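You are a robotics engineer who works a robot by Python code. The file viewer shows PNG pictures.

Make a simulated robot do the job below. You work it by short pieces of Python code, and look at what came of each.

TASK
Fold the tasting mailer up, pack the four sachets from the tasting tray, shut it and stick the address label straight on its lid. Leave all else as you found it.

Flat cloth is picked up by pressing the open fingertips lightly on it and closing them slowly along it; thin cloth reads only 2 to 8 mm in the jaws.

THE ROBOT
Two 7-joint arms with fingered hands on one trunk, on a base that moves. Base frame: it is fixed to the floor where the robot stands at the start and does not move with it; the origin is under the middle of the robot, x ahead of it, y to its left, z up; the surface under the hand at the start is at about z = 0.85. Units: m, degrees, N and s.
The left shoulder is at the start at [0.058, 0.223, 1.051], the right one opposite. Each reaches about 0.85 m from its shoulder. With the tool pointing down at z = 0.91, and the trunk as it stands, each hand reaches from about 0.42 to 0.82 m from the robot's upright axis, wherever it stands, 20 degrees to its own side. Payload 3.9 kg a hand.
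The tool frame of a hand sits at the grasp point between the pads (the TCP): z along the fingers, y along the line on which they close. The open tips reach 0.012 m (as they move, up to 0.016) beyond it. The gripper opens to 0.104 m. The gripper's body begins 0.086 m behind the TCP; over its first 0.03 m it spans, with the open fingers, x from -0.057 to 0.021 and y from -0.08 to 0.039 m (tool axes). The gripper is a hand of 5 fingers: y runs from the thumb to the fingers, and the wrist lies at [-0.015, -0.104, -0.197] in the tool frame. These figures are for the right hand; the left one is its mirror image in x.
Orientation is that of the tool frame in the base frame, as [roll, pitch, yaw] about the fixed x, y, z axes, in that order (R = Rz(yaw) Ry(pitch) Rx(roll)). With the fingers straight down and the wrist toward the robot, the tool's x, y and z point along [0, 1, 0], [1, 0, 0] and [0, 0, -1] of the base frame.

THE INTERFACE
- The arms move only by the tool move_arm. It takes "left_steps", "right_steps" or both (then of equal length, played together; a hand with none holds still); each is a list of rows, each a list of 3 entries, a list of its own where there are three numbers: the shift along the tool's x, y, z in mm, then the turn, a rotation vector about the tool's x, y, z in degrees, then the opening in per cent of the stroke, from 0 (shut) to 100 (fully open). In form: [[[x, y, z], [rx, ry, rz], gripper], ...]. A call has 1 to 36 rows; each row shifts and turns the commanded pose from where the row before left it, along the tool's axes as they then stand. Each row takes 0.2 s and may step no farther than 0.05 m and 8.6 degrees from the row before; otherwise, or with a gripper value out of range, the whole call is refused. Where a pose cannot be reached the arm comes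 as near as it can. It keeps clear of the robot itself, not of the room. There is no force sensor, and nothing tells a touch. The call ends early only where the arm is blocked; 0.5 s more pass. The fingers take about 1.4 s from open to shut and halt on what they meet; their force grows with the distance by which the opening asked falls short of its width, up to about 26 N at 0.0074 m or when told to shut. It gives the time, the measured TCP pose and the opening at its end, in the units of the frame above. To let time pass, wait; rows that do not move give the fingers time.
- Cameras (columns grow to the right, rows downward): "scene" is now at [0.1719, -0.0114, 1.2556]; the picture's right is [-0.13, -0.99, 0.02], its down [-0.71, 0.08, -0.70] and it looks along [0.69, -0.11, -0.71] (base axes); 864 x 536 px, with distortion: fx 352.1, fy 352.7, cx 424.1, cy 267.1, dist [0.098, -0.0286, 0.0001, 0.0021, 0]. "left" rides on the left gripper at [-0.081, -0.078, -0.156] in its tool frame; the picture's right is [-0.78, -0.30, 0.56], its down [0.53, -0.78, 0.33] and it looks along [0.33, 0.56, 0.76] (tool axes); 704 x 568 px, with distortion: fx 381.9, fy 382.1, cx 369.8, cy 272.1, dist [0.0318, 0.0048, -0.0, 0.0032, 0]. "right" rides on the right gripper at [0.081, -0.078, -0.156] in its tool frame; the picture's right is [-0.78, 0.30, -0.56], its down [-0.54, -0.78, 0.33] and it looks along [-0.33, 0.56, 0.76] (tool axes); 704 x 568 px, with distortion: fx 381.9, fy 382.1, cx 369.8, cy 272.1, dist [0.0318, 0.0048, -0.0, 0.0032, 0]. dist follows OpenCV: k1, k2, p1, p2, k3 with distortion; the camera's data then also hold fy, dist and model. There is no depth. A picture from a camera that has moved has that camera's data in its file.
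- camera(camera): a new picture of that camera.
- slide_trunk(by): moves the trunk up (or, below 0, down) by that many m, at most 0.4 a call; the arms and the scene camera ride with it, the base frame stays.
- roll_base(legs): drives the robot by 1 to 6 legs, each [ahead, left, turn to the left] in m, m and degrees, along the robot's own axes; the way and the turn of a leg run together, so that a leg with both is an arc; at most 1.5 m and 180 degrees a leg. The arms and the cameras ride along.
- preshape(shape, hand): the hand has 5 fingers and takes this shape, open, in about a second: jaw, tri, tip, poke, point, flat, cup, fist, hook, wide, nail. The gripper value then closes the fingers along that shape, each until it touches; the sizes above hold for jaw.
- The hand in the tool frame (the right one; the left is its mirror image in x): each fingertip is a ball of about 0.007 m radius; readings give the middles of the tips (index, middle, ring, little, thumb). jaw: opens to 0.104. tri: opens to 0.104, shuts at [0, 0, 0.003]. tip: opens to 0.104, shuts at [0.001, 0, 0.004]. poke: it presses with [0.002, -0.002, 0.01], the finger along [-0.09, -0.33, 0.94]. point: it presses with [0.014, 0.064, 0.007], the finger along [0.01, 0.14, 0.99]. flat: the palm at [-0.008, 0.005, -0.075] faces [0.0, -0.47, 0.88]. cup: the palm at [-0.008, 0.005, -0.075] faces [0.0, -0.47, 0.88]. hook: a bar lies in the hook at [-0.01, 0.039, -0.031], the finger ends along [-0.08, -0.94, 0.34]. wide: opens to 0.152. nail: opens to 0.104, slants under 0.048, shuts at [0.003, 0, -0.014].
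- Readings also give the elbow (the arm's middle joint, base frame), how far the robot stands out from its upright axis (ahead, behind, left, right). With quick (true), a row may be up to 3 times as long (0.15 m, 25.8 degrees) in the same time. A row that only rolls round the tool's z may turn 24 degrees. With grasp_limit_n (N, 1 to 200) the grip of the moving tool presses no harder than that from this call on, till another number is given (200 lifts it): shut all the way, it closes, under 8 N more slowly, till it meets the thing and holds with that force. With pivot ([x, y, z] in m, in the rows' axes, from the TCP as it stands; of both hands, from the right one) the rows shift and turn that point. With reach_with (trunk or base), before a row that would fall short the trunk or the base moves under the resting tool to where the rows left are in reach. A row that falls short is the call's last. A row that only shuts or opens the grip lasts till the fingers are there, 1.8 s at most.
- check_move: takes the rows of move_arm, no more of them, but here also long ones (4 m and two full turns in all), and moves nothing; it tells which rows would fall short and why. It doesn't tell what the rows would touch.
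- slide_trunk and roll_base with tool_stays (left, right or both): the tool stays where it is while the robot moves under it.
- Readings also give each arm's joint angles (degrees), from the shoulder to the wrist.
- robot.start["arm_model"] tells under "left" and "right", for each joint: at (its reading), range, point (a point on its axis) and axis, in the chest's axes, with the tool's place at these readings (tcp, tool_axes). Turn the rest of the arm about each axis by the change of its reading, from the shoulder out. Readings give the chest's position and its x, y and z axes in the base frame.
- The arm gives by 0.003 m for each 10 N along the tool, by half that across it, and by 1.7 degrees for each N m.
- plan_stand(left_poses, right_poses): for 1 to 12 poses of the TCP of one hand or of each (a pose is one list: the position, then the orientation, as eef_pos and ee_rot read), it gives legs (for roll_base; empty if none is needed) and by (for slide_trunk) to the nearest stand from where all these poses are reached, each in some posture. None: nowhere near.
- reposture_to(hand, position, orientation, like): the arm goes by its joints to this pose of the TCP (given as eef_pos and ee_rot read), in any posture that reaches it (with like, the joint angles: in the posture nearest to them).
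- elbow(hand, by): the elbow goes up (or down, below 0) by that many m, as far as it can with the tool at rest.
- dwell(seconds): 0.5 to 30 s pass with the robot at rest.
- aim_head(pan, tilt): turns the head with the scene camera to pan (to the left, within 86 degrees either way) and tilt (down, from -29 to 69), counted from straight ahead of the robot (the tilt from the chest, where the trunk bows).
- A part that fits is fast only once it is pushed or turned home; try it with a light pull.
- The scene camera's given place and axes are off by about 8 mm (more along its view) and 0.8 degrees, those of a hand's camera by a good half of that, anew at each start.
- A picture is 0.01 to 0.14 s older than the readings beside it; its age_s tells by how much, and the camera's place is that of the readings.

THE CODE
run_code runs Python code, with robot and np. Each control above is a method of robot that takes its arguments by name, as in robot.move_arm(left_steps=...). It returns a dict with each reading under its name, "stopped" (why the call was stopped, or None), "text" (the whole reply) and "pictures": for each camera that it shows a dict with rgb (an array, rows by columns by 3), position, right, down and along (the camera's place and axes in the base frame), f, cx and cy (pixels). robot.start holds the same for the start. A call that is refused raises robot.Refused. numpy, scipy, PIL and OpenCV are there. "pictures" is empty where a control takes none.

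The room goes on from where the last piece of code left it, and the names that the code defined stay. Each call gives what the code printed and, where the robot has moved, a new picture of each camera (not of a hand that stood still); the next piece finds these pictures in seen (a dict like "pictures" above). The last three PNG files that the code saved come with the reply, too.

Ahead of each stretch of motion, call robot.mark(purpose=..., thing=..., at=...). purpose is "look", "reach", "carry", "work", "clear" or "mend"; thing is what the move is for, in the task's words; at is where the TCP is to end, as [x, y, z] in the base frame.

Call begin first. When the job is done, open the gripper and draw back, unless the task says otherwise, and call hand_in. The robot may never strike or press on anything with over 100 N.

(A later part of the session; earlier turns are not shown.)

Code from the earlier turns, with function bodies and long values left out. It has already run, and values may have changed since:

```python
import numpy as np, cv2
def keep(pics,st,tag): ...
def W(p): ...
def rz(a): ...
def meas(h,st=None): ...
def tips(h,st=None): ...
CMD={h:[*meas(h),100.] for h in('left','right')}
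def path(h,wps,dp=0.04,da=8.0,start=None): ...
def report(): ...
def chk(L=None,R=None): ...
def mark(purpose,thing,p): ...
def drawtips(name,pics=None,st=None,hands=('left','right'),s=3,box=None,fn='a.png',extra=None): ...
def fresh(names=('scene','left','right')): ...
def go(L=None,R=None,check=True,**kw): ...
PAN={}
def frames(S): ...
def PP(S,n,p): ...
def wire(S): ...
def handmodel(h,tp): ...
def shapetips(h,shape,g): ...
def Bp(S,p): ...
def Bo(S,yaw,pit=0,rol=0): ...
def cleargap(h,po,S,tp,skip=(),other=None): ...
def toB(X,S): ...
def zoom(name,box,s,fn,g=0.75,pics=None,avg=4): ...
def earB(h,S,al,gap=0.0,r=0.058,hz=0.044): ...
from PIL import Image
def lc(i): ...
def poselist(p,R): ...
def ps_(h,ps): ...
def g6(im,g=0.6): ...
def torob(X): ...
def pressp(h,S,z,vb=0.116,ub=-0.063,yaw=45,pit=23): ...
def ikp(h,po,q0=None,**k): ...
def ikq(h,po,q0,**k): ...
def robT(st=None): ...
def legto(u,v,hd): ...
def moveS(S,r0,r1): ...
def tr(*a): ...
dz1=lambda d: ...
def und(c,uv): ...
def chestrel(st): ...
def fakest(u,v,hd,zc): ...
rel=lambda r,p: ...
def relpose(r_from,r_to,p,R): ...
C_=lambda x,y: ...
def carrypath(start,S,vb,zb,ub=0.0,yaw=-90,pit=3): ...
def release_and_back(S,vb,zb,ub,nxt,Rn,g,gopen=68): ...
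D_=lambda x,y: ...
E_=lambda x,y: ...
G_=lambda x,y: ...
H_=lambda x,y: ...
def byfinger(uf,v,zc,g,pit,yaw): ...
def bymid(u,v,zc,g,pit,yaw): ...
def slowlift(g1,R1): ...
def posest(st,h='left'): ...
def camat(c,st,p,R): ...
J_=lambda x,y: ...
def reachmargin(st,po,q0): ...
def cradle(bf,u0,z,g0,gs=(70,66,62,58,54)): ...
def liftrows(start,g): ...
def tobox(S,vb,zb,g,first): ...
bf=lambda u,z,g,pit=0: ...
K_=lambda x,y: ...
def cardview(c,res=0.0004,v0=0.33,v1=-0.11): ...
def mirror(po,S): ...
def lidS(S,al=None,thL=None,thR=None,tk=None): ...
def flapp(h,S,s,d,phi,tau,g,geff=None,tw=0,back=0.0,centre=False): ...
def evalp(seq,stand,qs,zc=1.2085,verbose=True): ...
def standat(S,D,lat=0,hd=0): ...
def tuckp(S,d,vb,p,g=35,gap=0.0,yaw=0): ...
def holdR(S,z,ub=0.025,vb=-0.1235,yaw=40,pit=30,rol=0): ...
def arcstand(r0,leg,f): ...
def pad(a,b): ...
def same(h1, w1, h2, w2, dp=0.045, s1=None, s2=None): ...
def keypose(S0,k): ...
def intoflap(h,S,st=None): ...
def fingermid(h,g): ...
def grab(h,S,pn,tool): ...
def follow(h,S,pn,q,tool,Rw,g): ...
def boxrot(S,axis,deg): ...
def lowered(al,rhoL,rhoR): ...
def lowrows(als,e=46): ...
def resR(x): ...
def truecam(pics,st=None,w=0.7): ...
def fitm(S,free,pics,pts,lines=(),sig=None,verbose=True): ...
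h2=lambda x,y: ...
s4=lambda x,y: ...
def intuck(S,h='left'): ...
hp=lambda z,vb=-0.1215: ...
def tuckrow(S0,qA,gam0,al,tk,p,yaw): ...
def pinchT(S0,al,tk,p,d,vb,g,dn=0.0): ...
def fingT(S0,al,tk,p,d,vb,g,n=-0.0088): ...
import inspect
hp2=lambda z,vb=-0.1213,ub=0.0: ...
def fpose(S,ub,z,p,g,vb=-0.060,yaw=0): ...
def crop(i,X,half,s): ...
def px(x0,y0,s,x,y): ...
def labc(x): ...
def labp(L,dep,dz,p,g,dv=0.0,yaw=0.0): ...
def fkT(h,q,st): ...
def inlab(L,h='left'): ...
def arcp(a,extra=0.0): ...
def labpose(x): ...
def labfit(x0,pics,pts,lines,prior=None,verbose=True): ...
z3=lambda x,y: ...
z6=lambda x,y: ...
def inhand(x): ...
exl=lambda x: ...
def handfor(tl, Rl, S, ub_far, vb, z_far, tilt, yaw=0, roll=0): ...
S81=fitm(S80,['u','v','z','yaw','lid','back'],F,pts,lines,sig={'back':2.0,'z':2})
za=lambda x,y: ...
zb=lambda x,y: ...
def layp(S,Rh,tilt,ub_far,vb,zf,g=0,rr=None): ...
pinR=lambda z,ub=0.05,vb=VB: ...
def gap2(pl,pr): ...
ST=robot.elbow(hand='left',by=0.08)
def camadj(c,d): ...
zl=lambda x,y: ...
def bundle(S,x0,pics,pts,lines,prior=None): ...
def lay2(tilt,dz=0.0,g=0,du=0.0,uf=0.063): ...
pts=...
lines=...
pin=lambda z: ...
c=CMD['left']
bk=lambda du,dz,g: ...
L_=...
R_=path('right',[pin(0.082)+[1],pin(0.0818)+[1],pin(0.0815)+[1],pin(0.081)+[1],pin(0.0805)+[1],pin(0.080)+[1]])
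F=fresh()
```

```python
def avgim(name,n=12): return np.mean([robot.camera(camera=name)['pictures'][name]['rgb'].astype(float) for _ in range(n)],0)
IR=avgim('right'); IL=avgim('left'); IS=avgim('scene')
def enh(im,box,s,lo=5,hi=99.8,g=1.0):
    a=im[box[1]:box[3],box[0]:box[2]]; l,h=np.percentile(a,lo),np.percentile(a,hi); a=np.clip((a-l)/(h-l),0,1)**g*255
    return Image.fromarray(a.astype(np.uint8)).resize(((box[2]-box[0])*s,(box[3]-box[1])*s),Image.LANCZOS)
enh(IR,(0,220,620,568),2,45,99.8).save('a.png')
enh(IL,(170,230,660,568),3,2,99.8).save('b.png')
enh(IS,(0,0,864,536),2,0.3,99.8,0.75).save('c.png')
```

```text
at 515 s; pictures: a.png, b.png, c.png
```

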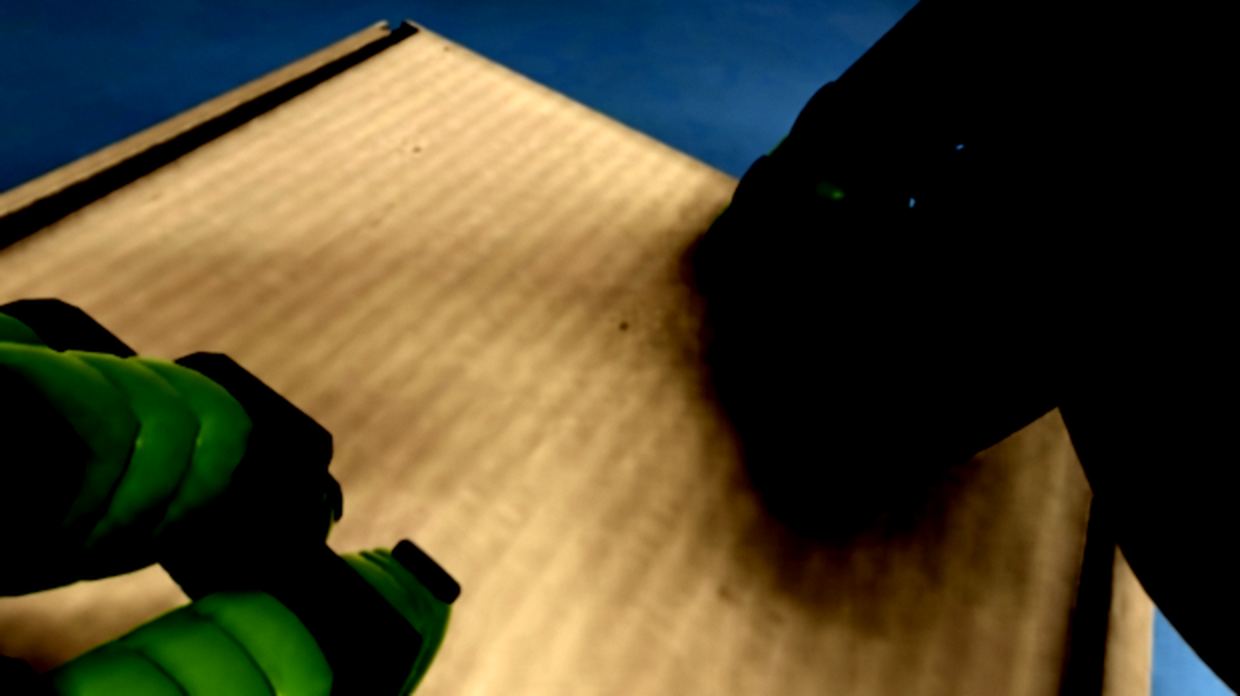

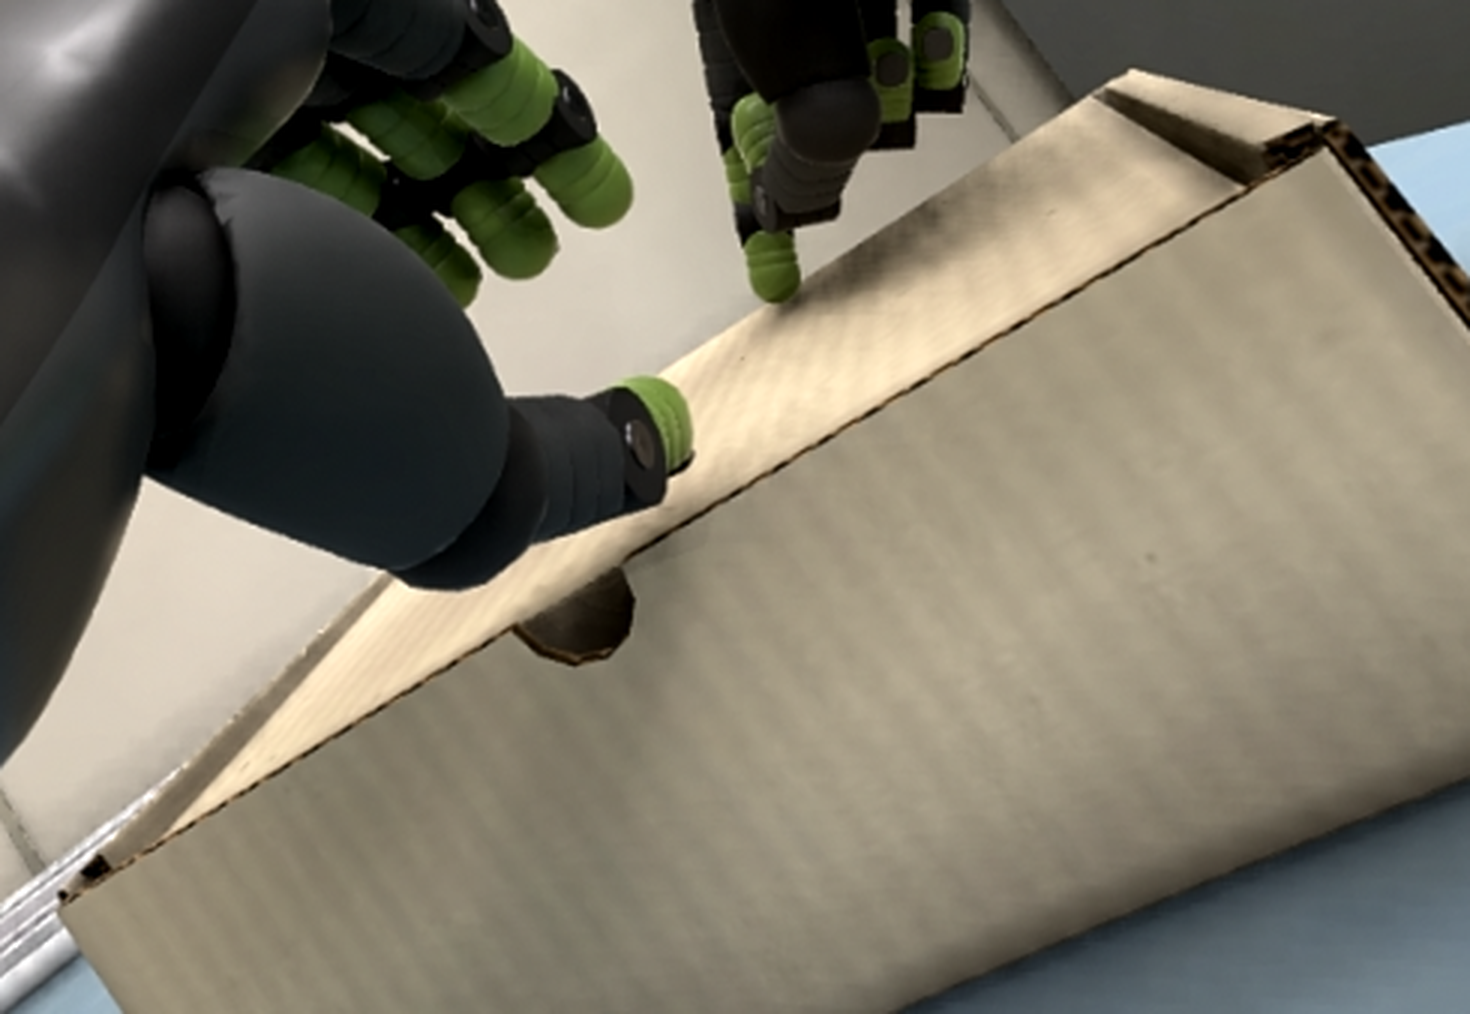

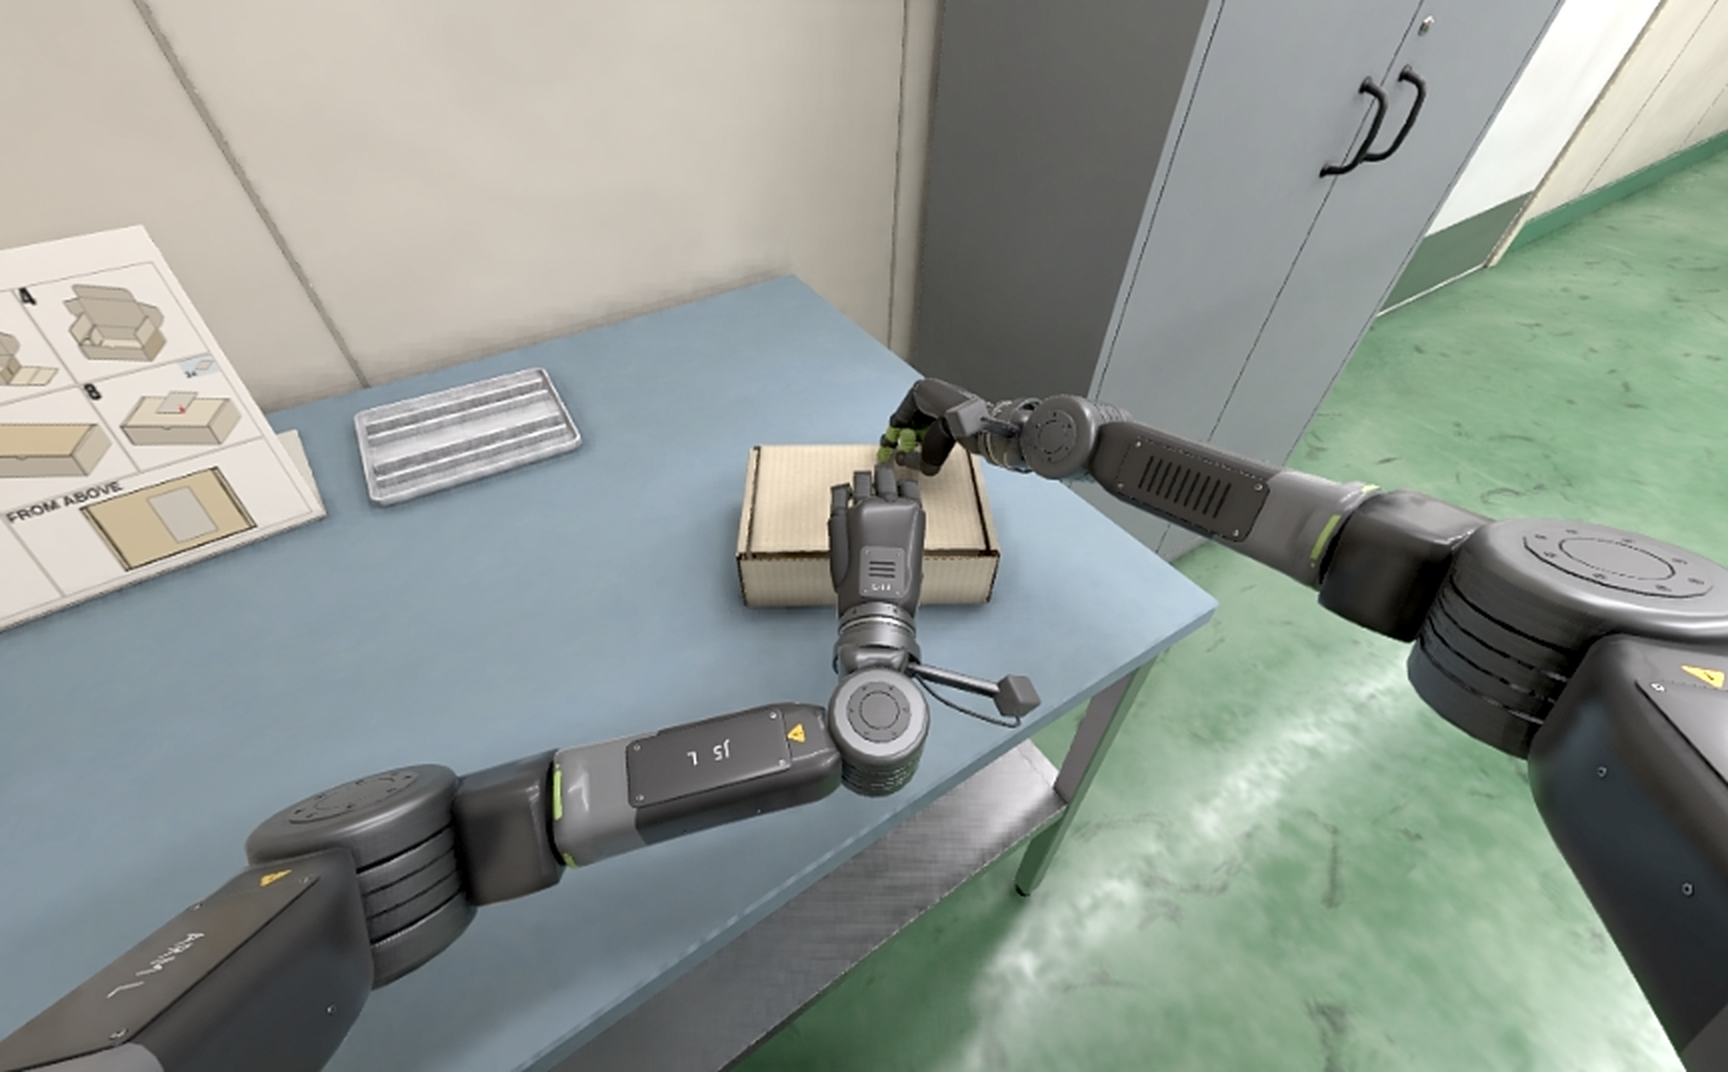

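```python
R_=path('right',[pin(0.0815)+[1],pin(0.083)+[1],pin(0.0845)+[1],pin(0.087)+[1],pin(0.096)+[1]])
mark('clear','address label',R_[-1][0])
r=go(R=R_)
F=fresh(); keep(F,ST,'label_lift')
zoom('left',(170,230,660,568),3,'a.png',avg=8)
zoom('right',(0,0,704,568),2,'b.png',avg=6)
zoom('scene',(300,120,570,350),4,'c.png',avg=6)
```

```text
t 516.3
left jaw p [-0.0236 -0.5618  0.1098] err mm [ 0.  -1.7  0.5] rot [-0.1 -0.   0.1] w 0.0246 elbow [-0.12 -0.13  0.14] q [46.8, 13.0, -79.8, 92.5, -49.8, -73.6, 89.8]
   tips tool [[-6.5, 20.9, 4.1], [11.1, 19.9, 3.7], [26.8, 20.2, 1.5], [42.9, 22.6, -11.7], [0.3, -22.2, 3.0]]
   tips bench [[-16.2, -575.7, 125.5], [-6.7, -560.8, 125.5], [0.9, -547.0, 127.4], [1.6, -528.3, 136.8], [-30.1, -556.0, 89.2]]
right poke p [ 0.0767 -0.6262  0.0988] err mm [-1.5  0.8  2. ] rot [ 0.2 -0.1 -0. ] w 0.0001 elbow [-0.4  -0.68  0.29] q [77.9, 24.2, -93.3, 59.3, 106.1, -13.1, 9.5]
   tips tool [[2.4, -0.1, 3.1], [-8.6, -3.6, -46.6], [-25.1, -7.0, -54.8], [-36.8, -9.7, -62.5], [6.6, -2.7, -41.0]]
   tips bench [[78.2, -622.8, 97.5], [51.5, -651.1, 130.5], [42.9, -667.5, 127.7], [35.7, -679.8, 127.1], [56.6, -636.1, 133.9]]
at 516 s; pictures: scene, right, a.png, b.png, c.png
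```

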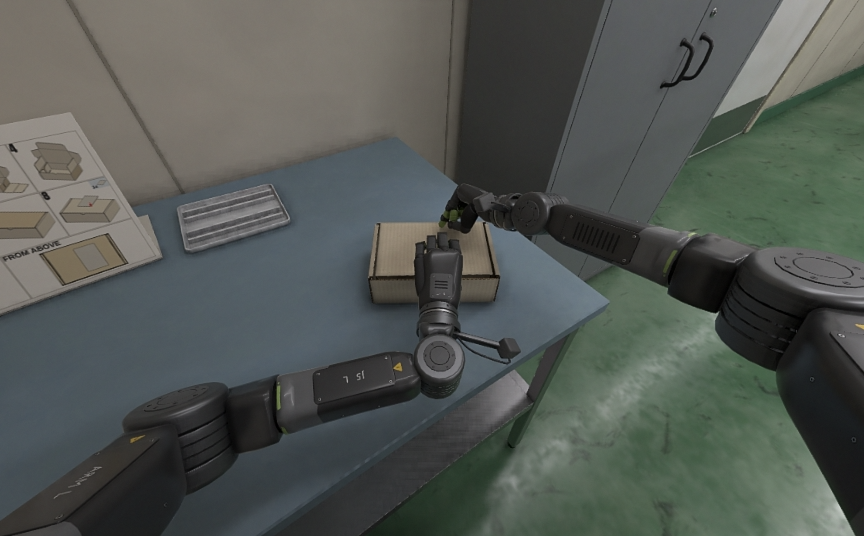

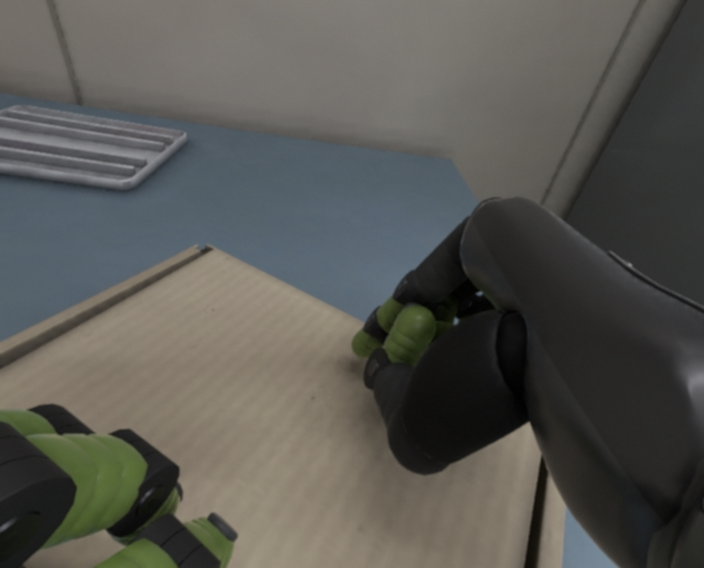

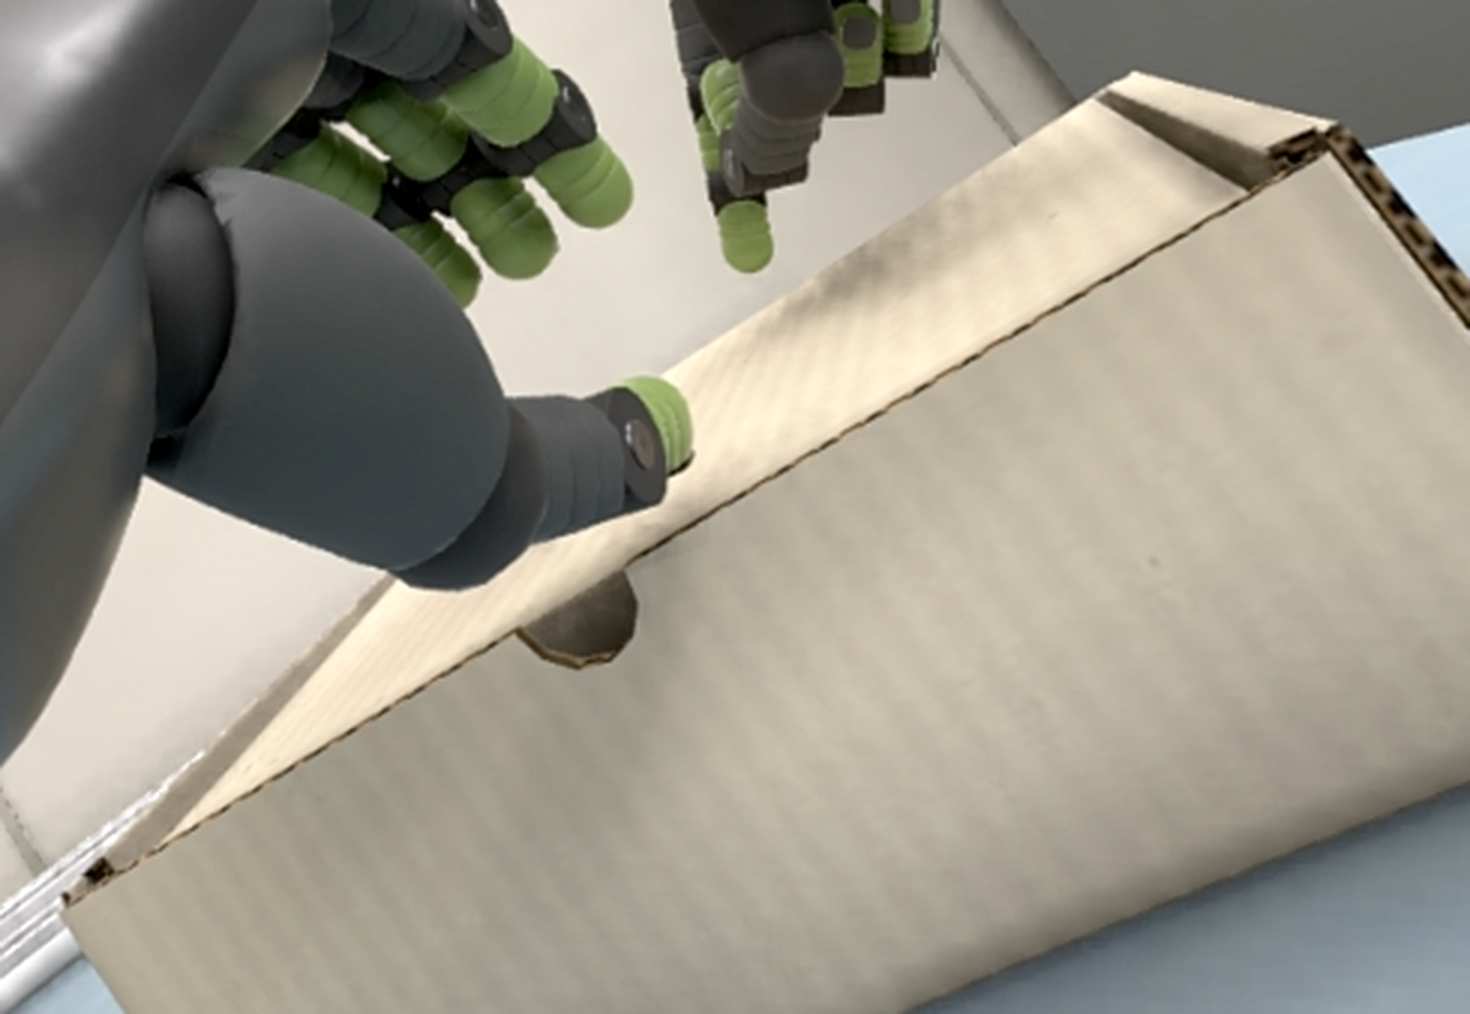

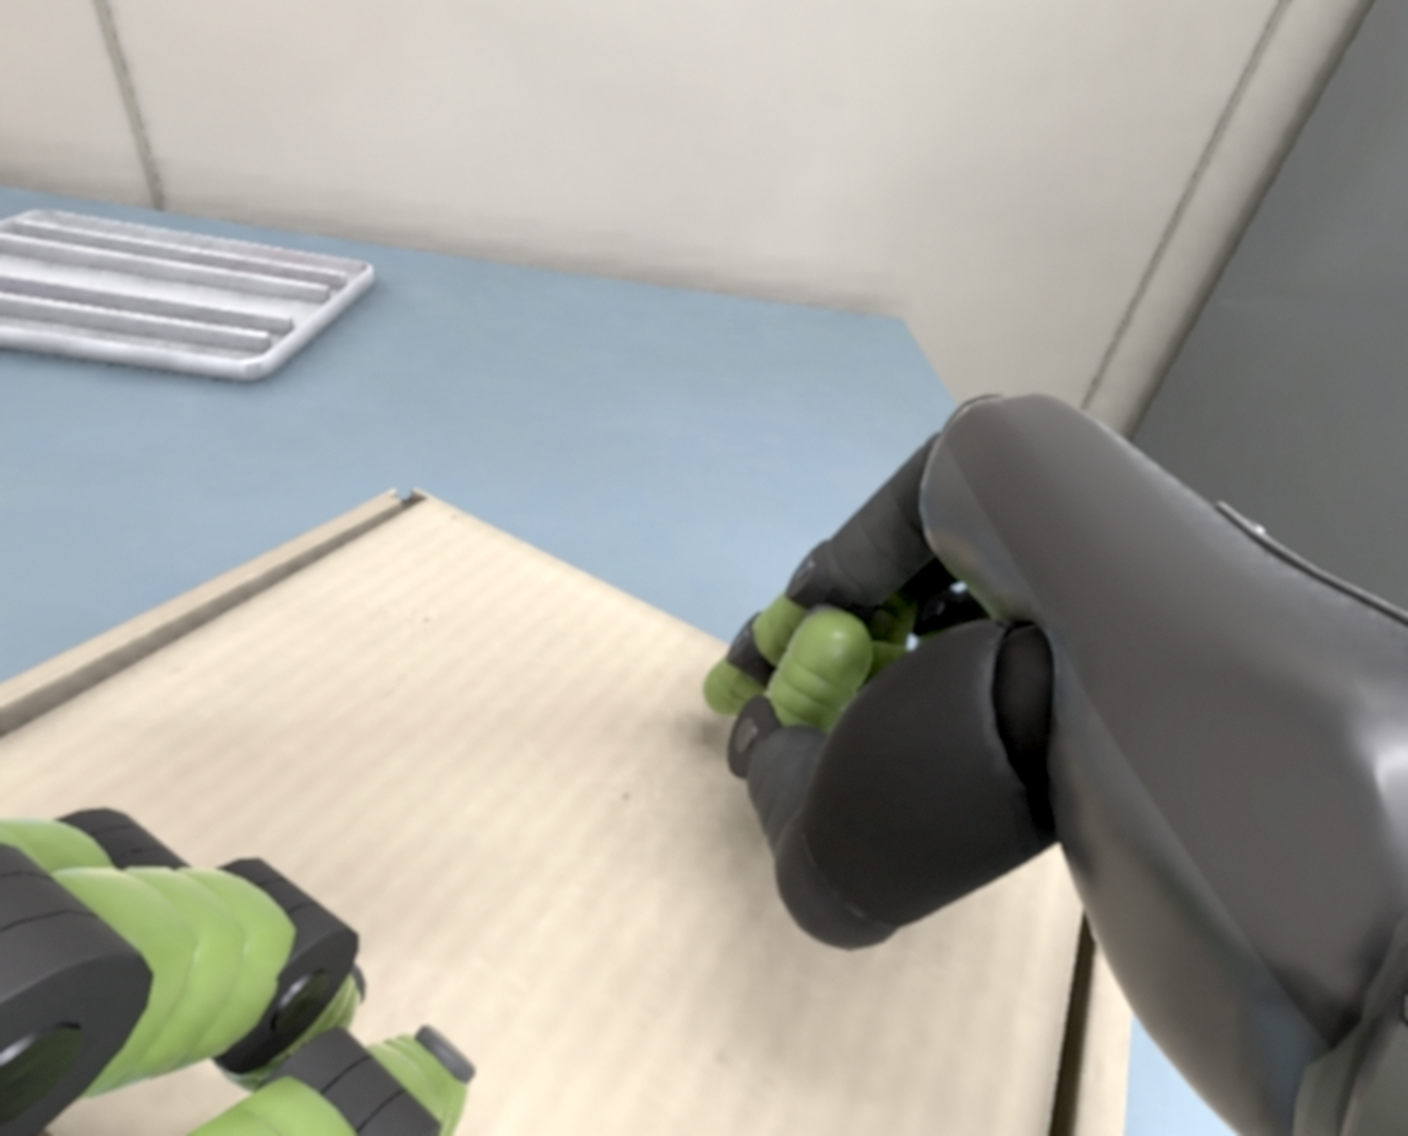

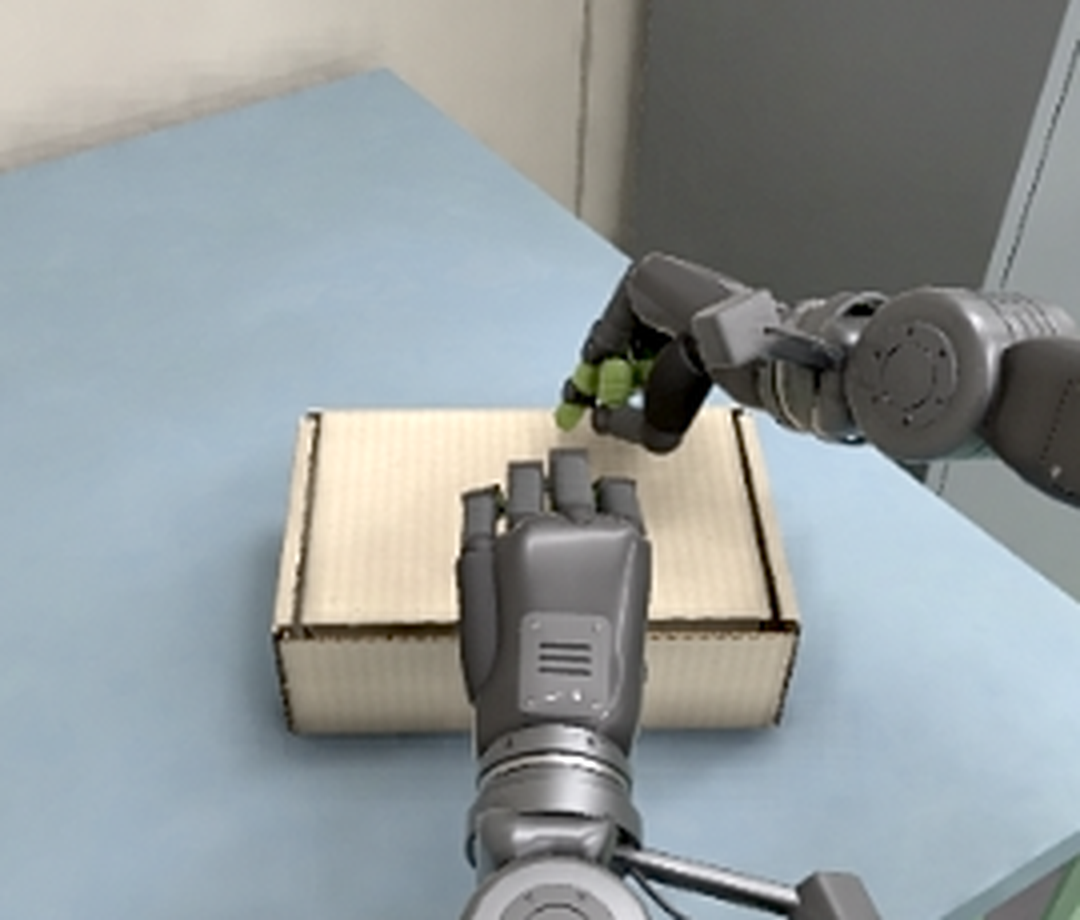

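```python
from scipy.spatial import Delaunay
def inpoly(P,poly):
    x,y=P[:,0],P[:,1]; ins=np.zeros(len(P),bool); n=len(poly)
    for i in range(n):
        x1,y1=poly[i][:2]; x2,y2=poly[(i+1)%n][:2]
        if y1==y2: continue
        ins^=((y1>y)!=(y2>y))&(x<(x2-x1)*(y-y1)/(y2-y1)+x1)
    return ins
def visible(S,C,X):
    Fm=frames(S); ok=np.ones(len(X),bool)
    for pn,p in PAN.items():
        if pn=='base': continue
        R_,t_=Fm[pn]; a=(C-t_)@R_; B=(X-t_)@R_
        for h in(0.0,0.0028):
            s=(h-a[2])/(B[:,2]-a[2]+1e-12); Q=a+s[:,None]*(B-a)
            ok&=~((s>0)&(s<1)&inpoly(Q,p['poly']))
    return ok
S82=dict(S81); S82['front']=84; S82['tuck']=83; S82['dustL']=S82['dustR']=88
G=np.array([[u_,v_,0.022] for u_ in np.arange(-0.048,0.068,0.004) for v_ in np.arange(-0.056,0.02,0.004)]); GT=np.array([Bp(S82,g) for g in G])
def tkfor(al): # tuck angle with its tip on the front wall
    cu=0.0843-0.1545*np.sin(np.radians(al)); cz=0.0767+0.1545*np.cos(np.radians(al))
    a=10
    for _ in range(10):
        z=cz-0.065*np.cos(np.radians(a)); uw=-0.0769-z*np.tan(np.radians(4.5)); a=np.degrees(np.arcsin((cu-uw)/0.065))
    return 180-a-al
print([(al,round(tkfor(al),1)) for al in(91.5,85,80,75,70)])
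qR=ST['right_joint angles']; out=[]
for ub in(-0.03,0.0):
 for yaw in(0,15,30,45,60):
  for pit in(15,25,40):
   for rol in(10,22,35):
    po=holdR(S82,0.084,ub,-0.1205,yaw,pit,rol); C=po[0]+po[1]@np.array([0.081,-0.078,-0.156])
    v=[int(visible(lidS(S82,al,None,None,tkfor(al)),C,GT).sum()) for al in(84,78,72)]
    if sum(v)>0:
        r_=ikq('right',po,qR); out.append((v[1],v,ub,yaw,pit,rol,round(r_[1],1),np.round(r_[0]).tolist(),np.round(toB(W(C),S82),2).tolist()))
for o in sorted(out,reverse=True)[:25]: print(o)
print(len(G))
```

```text
[(91.5, np.float64(82.0)), (85, np.float64(86.8)), (80, np.float64(89.2)), (75, np.float64(90.6)), (70, np.float64(90.8))]
(100, [36, 100, 155], 0.0, 45, 40, 10, np.float64(0.0), [82.0, 37.0, -114.0, 63.0, 32.0, 32.0, 63.0], [-0.15, -0.2, 0.16])
(88, [36, 88, 130], -0.03, 45, 40, 22, np.float64(0.0), [50.0, 32.0, -43.0, 58.0, 129.0, -52.0, -68.0], [-0.16, -0.23, 0.17])
(88, [35, 88, 134], -0.03, 30, 40, 35, np.float64(0.0), [41.0, 27.0, -28.0, 61.0, 118.0, -51.0, -57.0], [-0.17, -0.23, 0.17])
(84, [33, 84, 127], 0.0, 30, 40, 35, np.float64(0.0), [46.0, 21.0, -22.0, 49.0, 112.0, -57.0, -60.0], [-0.14, -0.23, 0.17])
(82, [34, 82, 123], 0.0, 45, 40, 22, np.float64(0.0), [52.0, 22.0, -29.0, 44.0, 114.0, -62.0, -69.0], [-0.13, -0.23, 0.17])
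(80, [35, 80, 110], -0.03, 45, 40, 10, np.float64(0.0), [85.0, 42.0, -117.0, 73.0, 40.0, 29.0, 54.0], [-0.18, -0.2, 0.16])
(75, [16, 75, 123], 0.0, 30, 40, 22, np.float64(0.0), [78.0, 40.0, -107.0, 67.0, 37.0, 26.0, 64.0], [-0.16, -0.2, 0.17])
(74, [36, 74, 112], -0.03, 60, 40, 10, np.float64(0.0), [56.0, 32.0, -51.0, 53.0, 134.0, -57.0, -80.0], [-0.16, -0.24, 0.16])
(73, [36, 73, 106], 0.0, 60, 40, 10, np.float64(0.0), [59.0, 23.0, -42.0, 37.0, 126.0, -66.0, -83.0], [-0.13, -0.24, 0.16])
(68, [16, 68, 109], 0.0, 15, 40, 35, np.float64(0.0), [41.0, 32.0, -39.0, 70.0, 122.0, -26.0, -51.0], [-0.16, -0.19, 0.17])
(60, [37, 60, 86], -0.03, 45, 40, 35, np.float64(0.0), [57.0, 22.0, -38.0, 32.0, 129.0, -74.0, -72.0], [-0.13, -0.26, 0.17])
(60, [16, 60, 81], -0.03, 30, 40, 22, np.float64(0.0), [75.0, 45.0, -103.0, 76.0, 37.0, 22.0, 60.0], [-0.19, -0.2, 0.17])
(59, [37, 59, 87], -0.03, 60, 40, 22, np.float64(0.0), [65.0, 21.0, -54.0, 24.0, 139.0, -78.0, -84.0], [-0.13, -0.26, 0.17])
(56, [35, 56, 70], 0.0, 45, 40, 35, np.float64(9.9), [68.0, 14.0, -48.0, 7.0, 137.0, -80.0, -81.0], [-0.1, -0.26, 0.17])
(51, [33, 51, 62], 0.0, 60, 40, 22, np.float64(16.4), [72.0, 14.0, -78.0, 7.0, 162.0, -82.0, -90.0], [-0.1, -0.26, 0.17])
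(49, [17, 49, 70], -0.03, 15, 40, 35, np.float64(0.0), [66.0, 47.0, -91.0, 78.0, 45.0, 18.0, 55.0], [-0.19, -0.19, 0.17])
(48, [14, 48, 93], -0.03, 45, 25, 35, np.float64(0.0), [67.0, 27.0, -68.0, 36.0, 142.0, -66.0, -60.0], [-0.11, -0.24, 0.21])
(43, [11, 43, 92], -0.03, 60, 25, 22, np.float64(0.0), [69.0, 23.0, -60.0, 31.0, 128.0, -74.0, -69.0], [-0.11, -0.24, 0.21])
(37, [6, 37, 98], -0.03, 60, 25, 10, np.float64(0.0), [70.0, 35.0, -75.0, 55.0, 135.0, -52.0, -67.0], [-0.14, -0.22, 0.21])
(33, [6, 33, 90], 0.0, 60, 25, 10, np.float64(0.0), [70.0, 26.0, -67.0, 40.0, 130.0, -60.0, -71.0], [-0.11, -0.22, 0.21])
(30, [21, 30, 36], -0.03, 60, 40, 35, np.float64(30.2), [70.0, 14.0, -67.0, 7.0, 151.0, -91.0, -83.0], [-0.09, -0.28, 0.17])
(29, [3, 29, 71], -0.03, 30, 25, 35, np.float64(0.0), [61.0, 38.0, -68.0, 62.0, 137.0, -40.0, -46.0], [-0.14, -0.22, 0.21])
(26, [2, 26, 72], 0.0, 30, 25, 35, np.float64(0.0), [64.0, 32.0, -67.0, 50.0, 138.0, -46.0, -49.0], [-0.11, -0.22, 0.21])
(25, [2, 25, 75], -0.03, 45, 25, 22, np.float64(0.0), [64.0, 36.0, -67.0, 59.0, 130.0, -48.0, -53.0], [-0.14, -0.21, 0.21])
(25, [2, 25, 69], 0.0, 45, 25, 22, np.float64(0.0), [67.0, 29.0, -65.0, 45.0, 130.0, -54.0, -57.0], [-0.11, -0.21, 0.21])
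551
at 516 s; pictures: none, as the robot has not moved
```

```python
zz=lambda x,y:px(170,230,3,x,y)
pts=[('left','front',[-0.1546,0.011,0],zz(517,631)),('left','front',[-0.1546,-0.011,0],zz(628,571)),('left','front',[-0.144,0,0],zz(592,667)),('left','front',[-0.1546,-0.1205,0],zz(1327,155)),('left','front',[-0.1546,0.1205,0],zz(66,912)),
('left','lid',[0.1545,-0.112,0],zz(1096,98)),('right','lid',[0.1545,0.112,0],h2(417,489)),
('scene','lid',[0.1545,0.112,0],s4(319,413)),('scene','lid',[0.1545,-0.112,0],s4(729,408)),('scene','lid',[0.309,0.112,0],s4(302,625)),('scene','lid',[0.309,-0.112,0],s4(771,616)),('scene','front',[-0.0797,0.1205,0],s4(293,733)),('scene','front',[-0.0797,-0.1205,0],s4(777,724)),('scene','front',[-0.1546,0.1205,0],s4(283,640)),('scene','front',[-0.1546,-0.1205,0],s4(793,634))]
S83=fitm(S82,['u','v','z','yaw','front'],F,pts,[],sig={'z':1.5,'front':3})
print(np.round(toB(W(np.array(tips('left'))),S83)*1000,1).tolist())
for q_,pn in(([-0.144,0,0],'front'),([-0.1546,0.011,0],'front'),([0.309,0,0],'lid')): print(np.round(toB(W(PP(S83,pn,q_)),S83)*1000,1))
drawtips('left',pics=F,s=3,box=(170,230,660,568),fn='a.png',hands=('left',),extra=wire(S83))
def thp(S,ub,z,p,g,vb=0.0):
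    R_=Bo(S,0,p); return [Bp(S,[ub,vb,z])-R_@shapetips('left','jaw',g)[4],R_,g]
for p in(35,45,55):
  for g in(50,70):
    print(p,g,[cleargap('left',thp(S83,-0.0785,z,p,g),S83,'jaw',skip=(('thumb3','lid'),('thumb3','tuck'))) for z in(0.073,0.075,0.077)], cleargap('left',thp(S83,-0.073,0.112,p,g),lidS(S83,76,None,None,90),'jaw',skip=(('thumb3','lid'),('thumb3','tuck'))))
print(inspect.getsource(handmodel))
```

```text
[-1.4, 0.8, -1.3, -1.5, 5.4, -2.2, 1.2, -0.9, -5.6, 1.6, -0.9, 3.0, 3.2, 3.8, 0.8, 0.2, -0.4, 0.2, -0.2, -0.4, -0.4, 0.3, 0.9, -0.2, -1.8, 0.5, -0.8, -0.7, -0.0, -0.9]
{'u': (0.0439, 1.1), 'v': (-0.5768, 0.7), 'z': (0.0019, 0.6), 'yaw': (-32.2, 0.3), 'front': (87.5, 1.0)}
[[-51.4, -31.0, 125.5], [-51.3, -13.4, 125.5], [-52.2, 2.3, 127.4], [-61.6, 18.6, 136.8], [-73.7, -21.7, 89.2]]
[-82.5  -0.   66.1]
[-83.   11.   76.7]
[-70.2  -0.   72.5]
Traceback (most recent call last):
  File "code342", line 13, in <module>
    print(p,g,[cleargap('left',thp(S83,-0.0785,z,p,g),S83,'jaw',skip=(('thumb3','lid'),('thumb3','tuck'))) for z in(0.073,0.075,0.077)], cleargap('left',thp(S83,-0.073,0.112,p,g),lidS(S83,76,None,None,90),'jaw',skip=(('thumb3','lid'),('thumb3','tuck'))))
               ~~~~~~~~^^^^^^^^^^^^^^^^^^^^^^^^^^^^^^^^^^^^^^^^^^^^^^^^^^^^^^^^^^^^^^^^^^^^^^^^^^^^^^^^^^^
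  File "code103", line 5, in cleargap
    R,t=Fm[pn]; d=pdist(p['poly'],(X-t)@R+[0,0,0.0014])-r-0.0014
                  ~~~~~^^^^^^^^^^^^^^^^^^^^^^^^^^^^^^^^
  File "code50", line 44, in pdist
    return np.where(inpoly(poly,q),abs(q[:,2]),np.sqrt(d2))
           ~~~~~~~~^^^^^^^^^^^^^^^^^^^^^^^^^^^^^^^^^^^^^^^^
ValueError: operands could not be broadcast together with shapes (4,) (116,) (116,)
at 516 s; pictures: a.png
```

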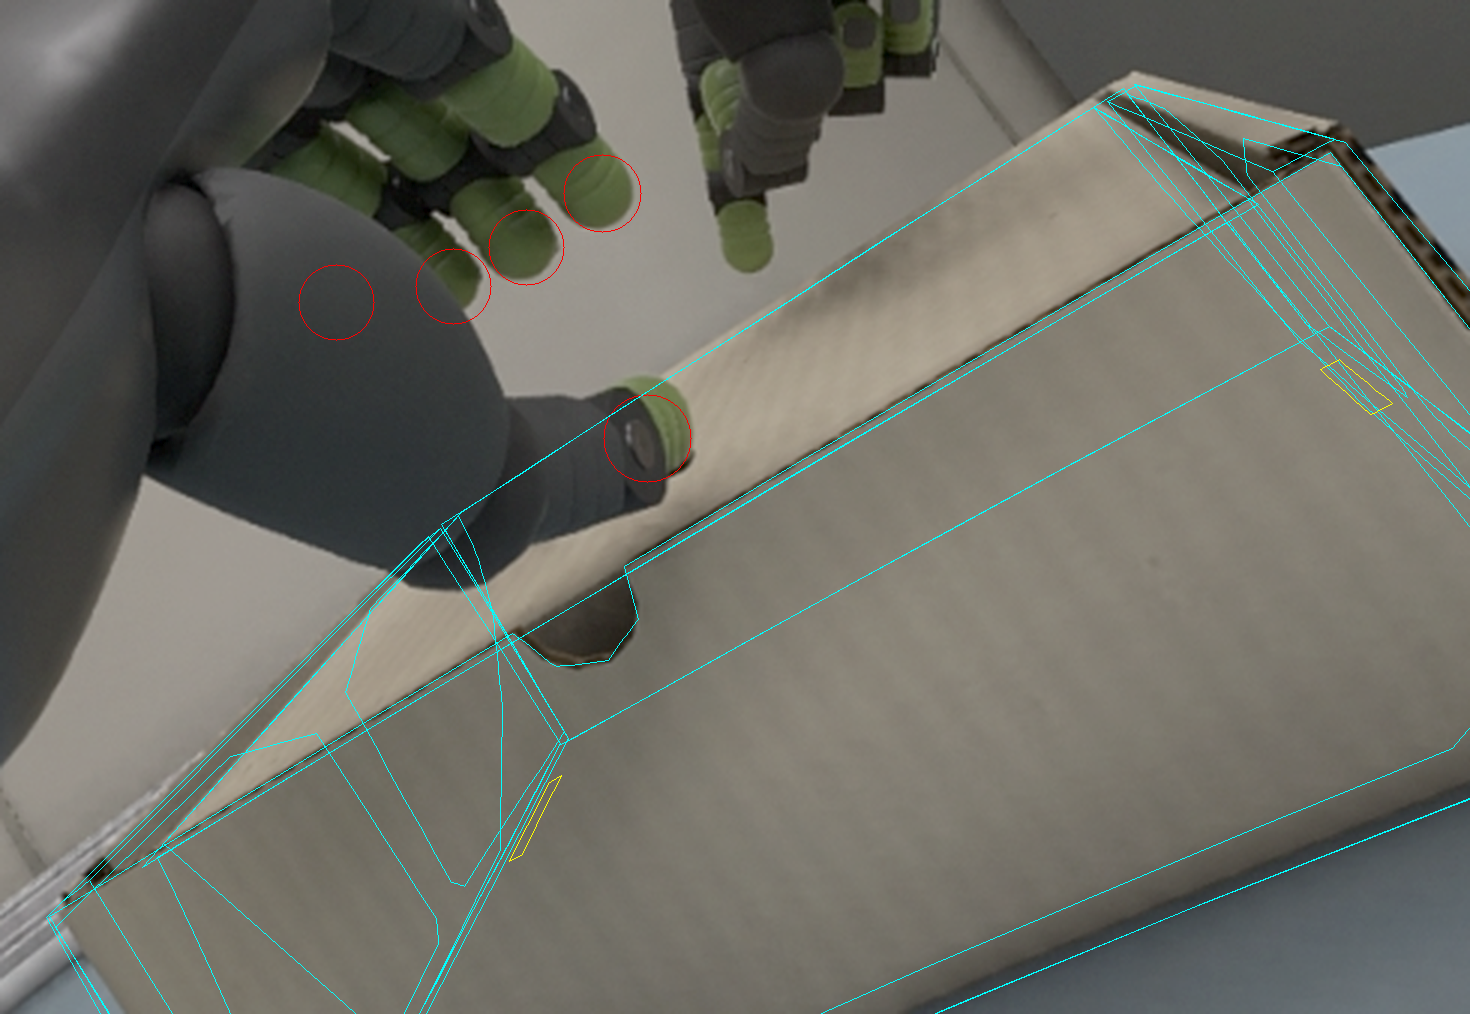

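```python
import inspect
_inp=inpoly
inpoly=lambda poly,q:_inp(q,poly)
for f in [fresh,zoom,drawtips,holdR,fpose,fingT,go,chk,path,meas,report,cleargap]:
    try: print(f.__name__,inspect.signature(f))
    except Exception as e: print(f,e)
print(S83)
P=fresh()
print(type(P))
from PIL import Image
for n in ['scene','left','right']:
    try:
        Image.fromarray(P[n]['rgb']).save(f'/tmp/cur_{n}.png')
    except Exception as e: print(n,e)
report()
```

```text
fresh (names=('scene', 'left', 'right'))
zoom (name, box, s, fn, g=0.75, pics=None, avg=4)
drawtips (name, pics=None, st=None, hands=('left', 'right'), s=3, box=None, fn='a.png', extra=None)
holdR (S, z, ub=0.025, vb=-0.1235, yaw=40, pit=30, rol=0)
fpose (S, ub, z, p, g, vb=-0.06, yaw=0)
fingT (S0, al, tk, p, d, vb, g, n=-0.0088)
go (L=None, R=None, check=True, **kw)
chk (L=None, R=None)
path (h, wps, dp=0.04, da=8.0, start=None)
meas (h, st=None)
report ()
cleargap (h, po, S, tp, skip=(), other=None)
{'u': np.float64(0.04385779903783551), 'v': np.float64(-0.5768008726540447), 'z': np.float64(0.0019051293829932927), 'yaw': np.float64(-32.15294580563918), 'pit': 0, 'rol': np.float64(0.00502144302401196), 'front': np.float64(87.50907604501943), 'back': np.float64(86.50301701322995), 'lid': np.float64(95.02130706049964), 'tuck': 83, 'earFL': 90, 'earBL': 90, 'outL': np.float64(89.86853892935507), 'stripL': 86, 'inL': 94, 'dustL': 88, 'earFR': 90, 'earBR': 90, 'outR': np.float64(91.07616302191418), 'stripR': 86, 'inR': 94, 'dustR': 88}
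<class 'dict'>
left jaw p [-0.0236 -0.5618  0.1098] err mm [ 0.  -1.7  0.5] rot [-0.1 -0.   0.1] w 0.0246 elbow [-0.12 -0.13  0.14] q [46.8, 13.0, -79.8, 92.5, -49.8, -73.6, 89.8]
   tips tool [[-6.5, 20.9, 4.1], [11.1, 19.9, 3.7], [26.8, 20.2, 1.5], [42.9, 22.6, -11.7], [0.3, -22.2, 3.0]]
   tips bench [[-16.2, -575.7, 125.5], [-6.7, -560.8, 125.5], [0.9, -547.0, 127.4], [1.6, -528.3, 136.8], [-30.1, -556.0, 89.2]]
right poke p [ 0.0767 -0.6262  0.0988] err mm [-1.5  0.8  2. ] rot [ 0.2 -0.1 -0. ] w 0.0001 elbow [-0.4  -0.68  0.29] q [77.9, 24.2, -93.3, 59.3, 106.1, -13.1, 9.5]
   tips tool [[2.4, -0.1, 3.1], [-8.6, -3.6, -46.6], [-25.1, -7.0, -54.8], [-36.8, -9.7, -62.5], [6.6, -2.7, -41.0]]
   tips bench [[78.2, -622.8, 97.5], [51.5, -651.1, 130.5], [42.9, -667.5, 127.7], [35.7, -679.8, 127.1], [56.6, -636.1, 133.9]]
at 516 s; pictures: cur_scene.png, cur_left.png, cur_right.png
```

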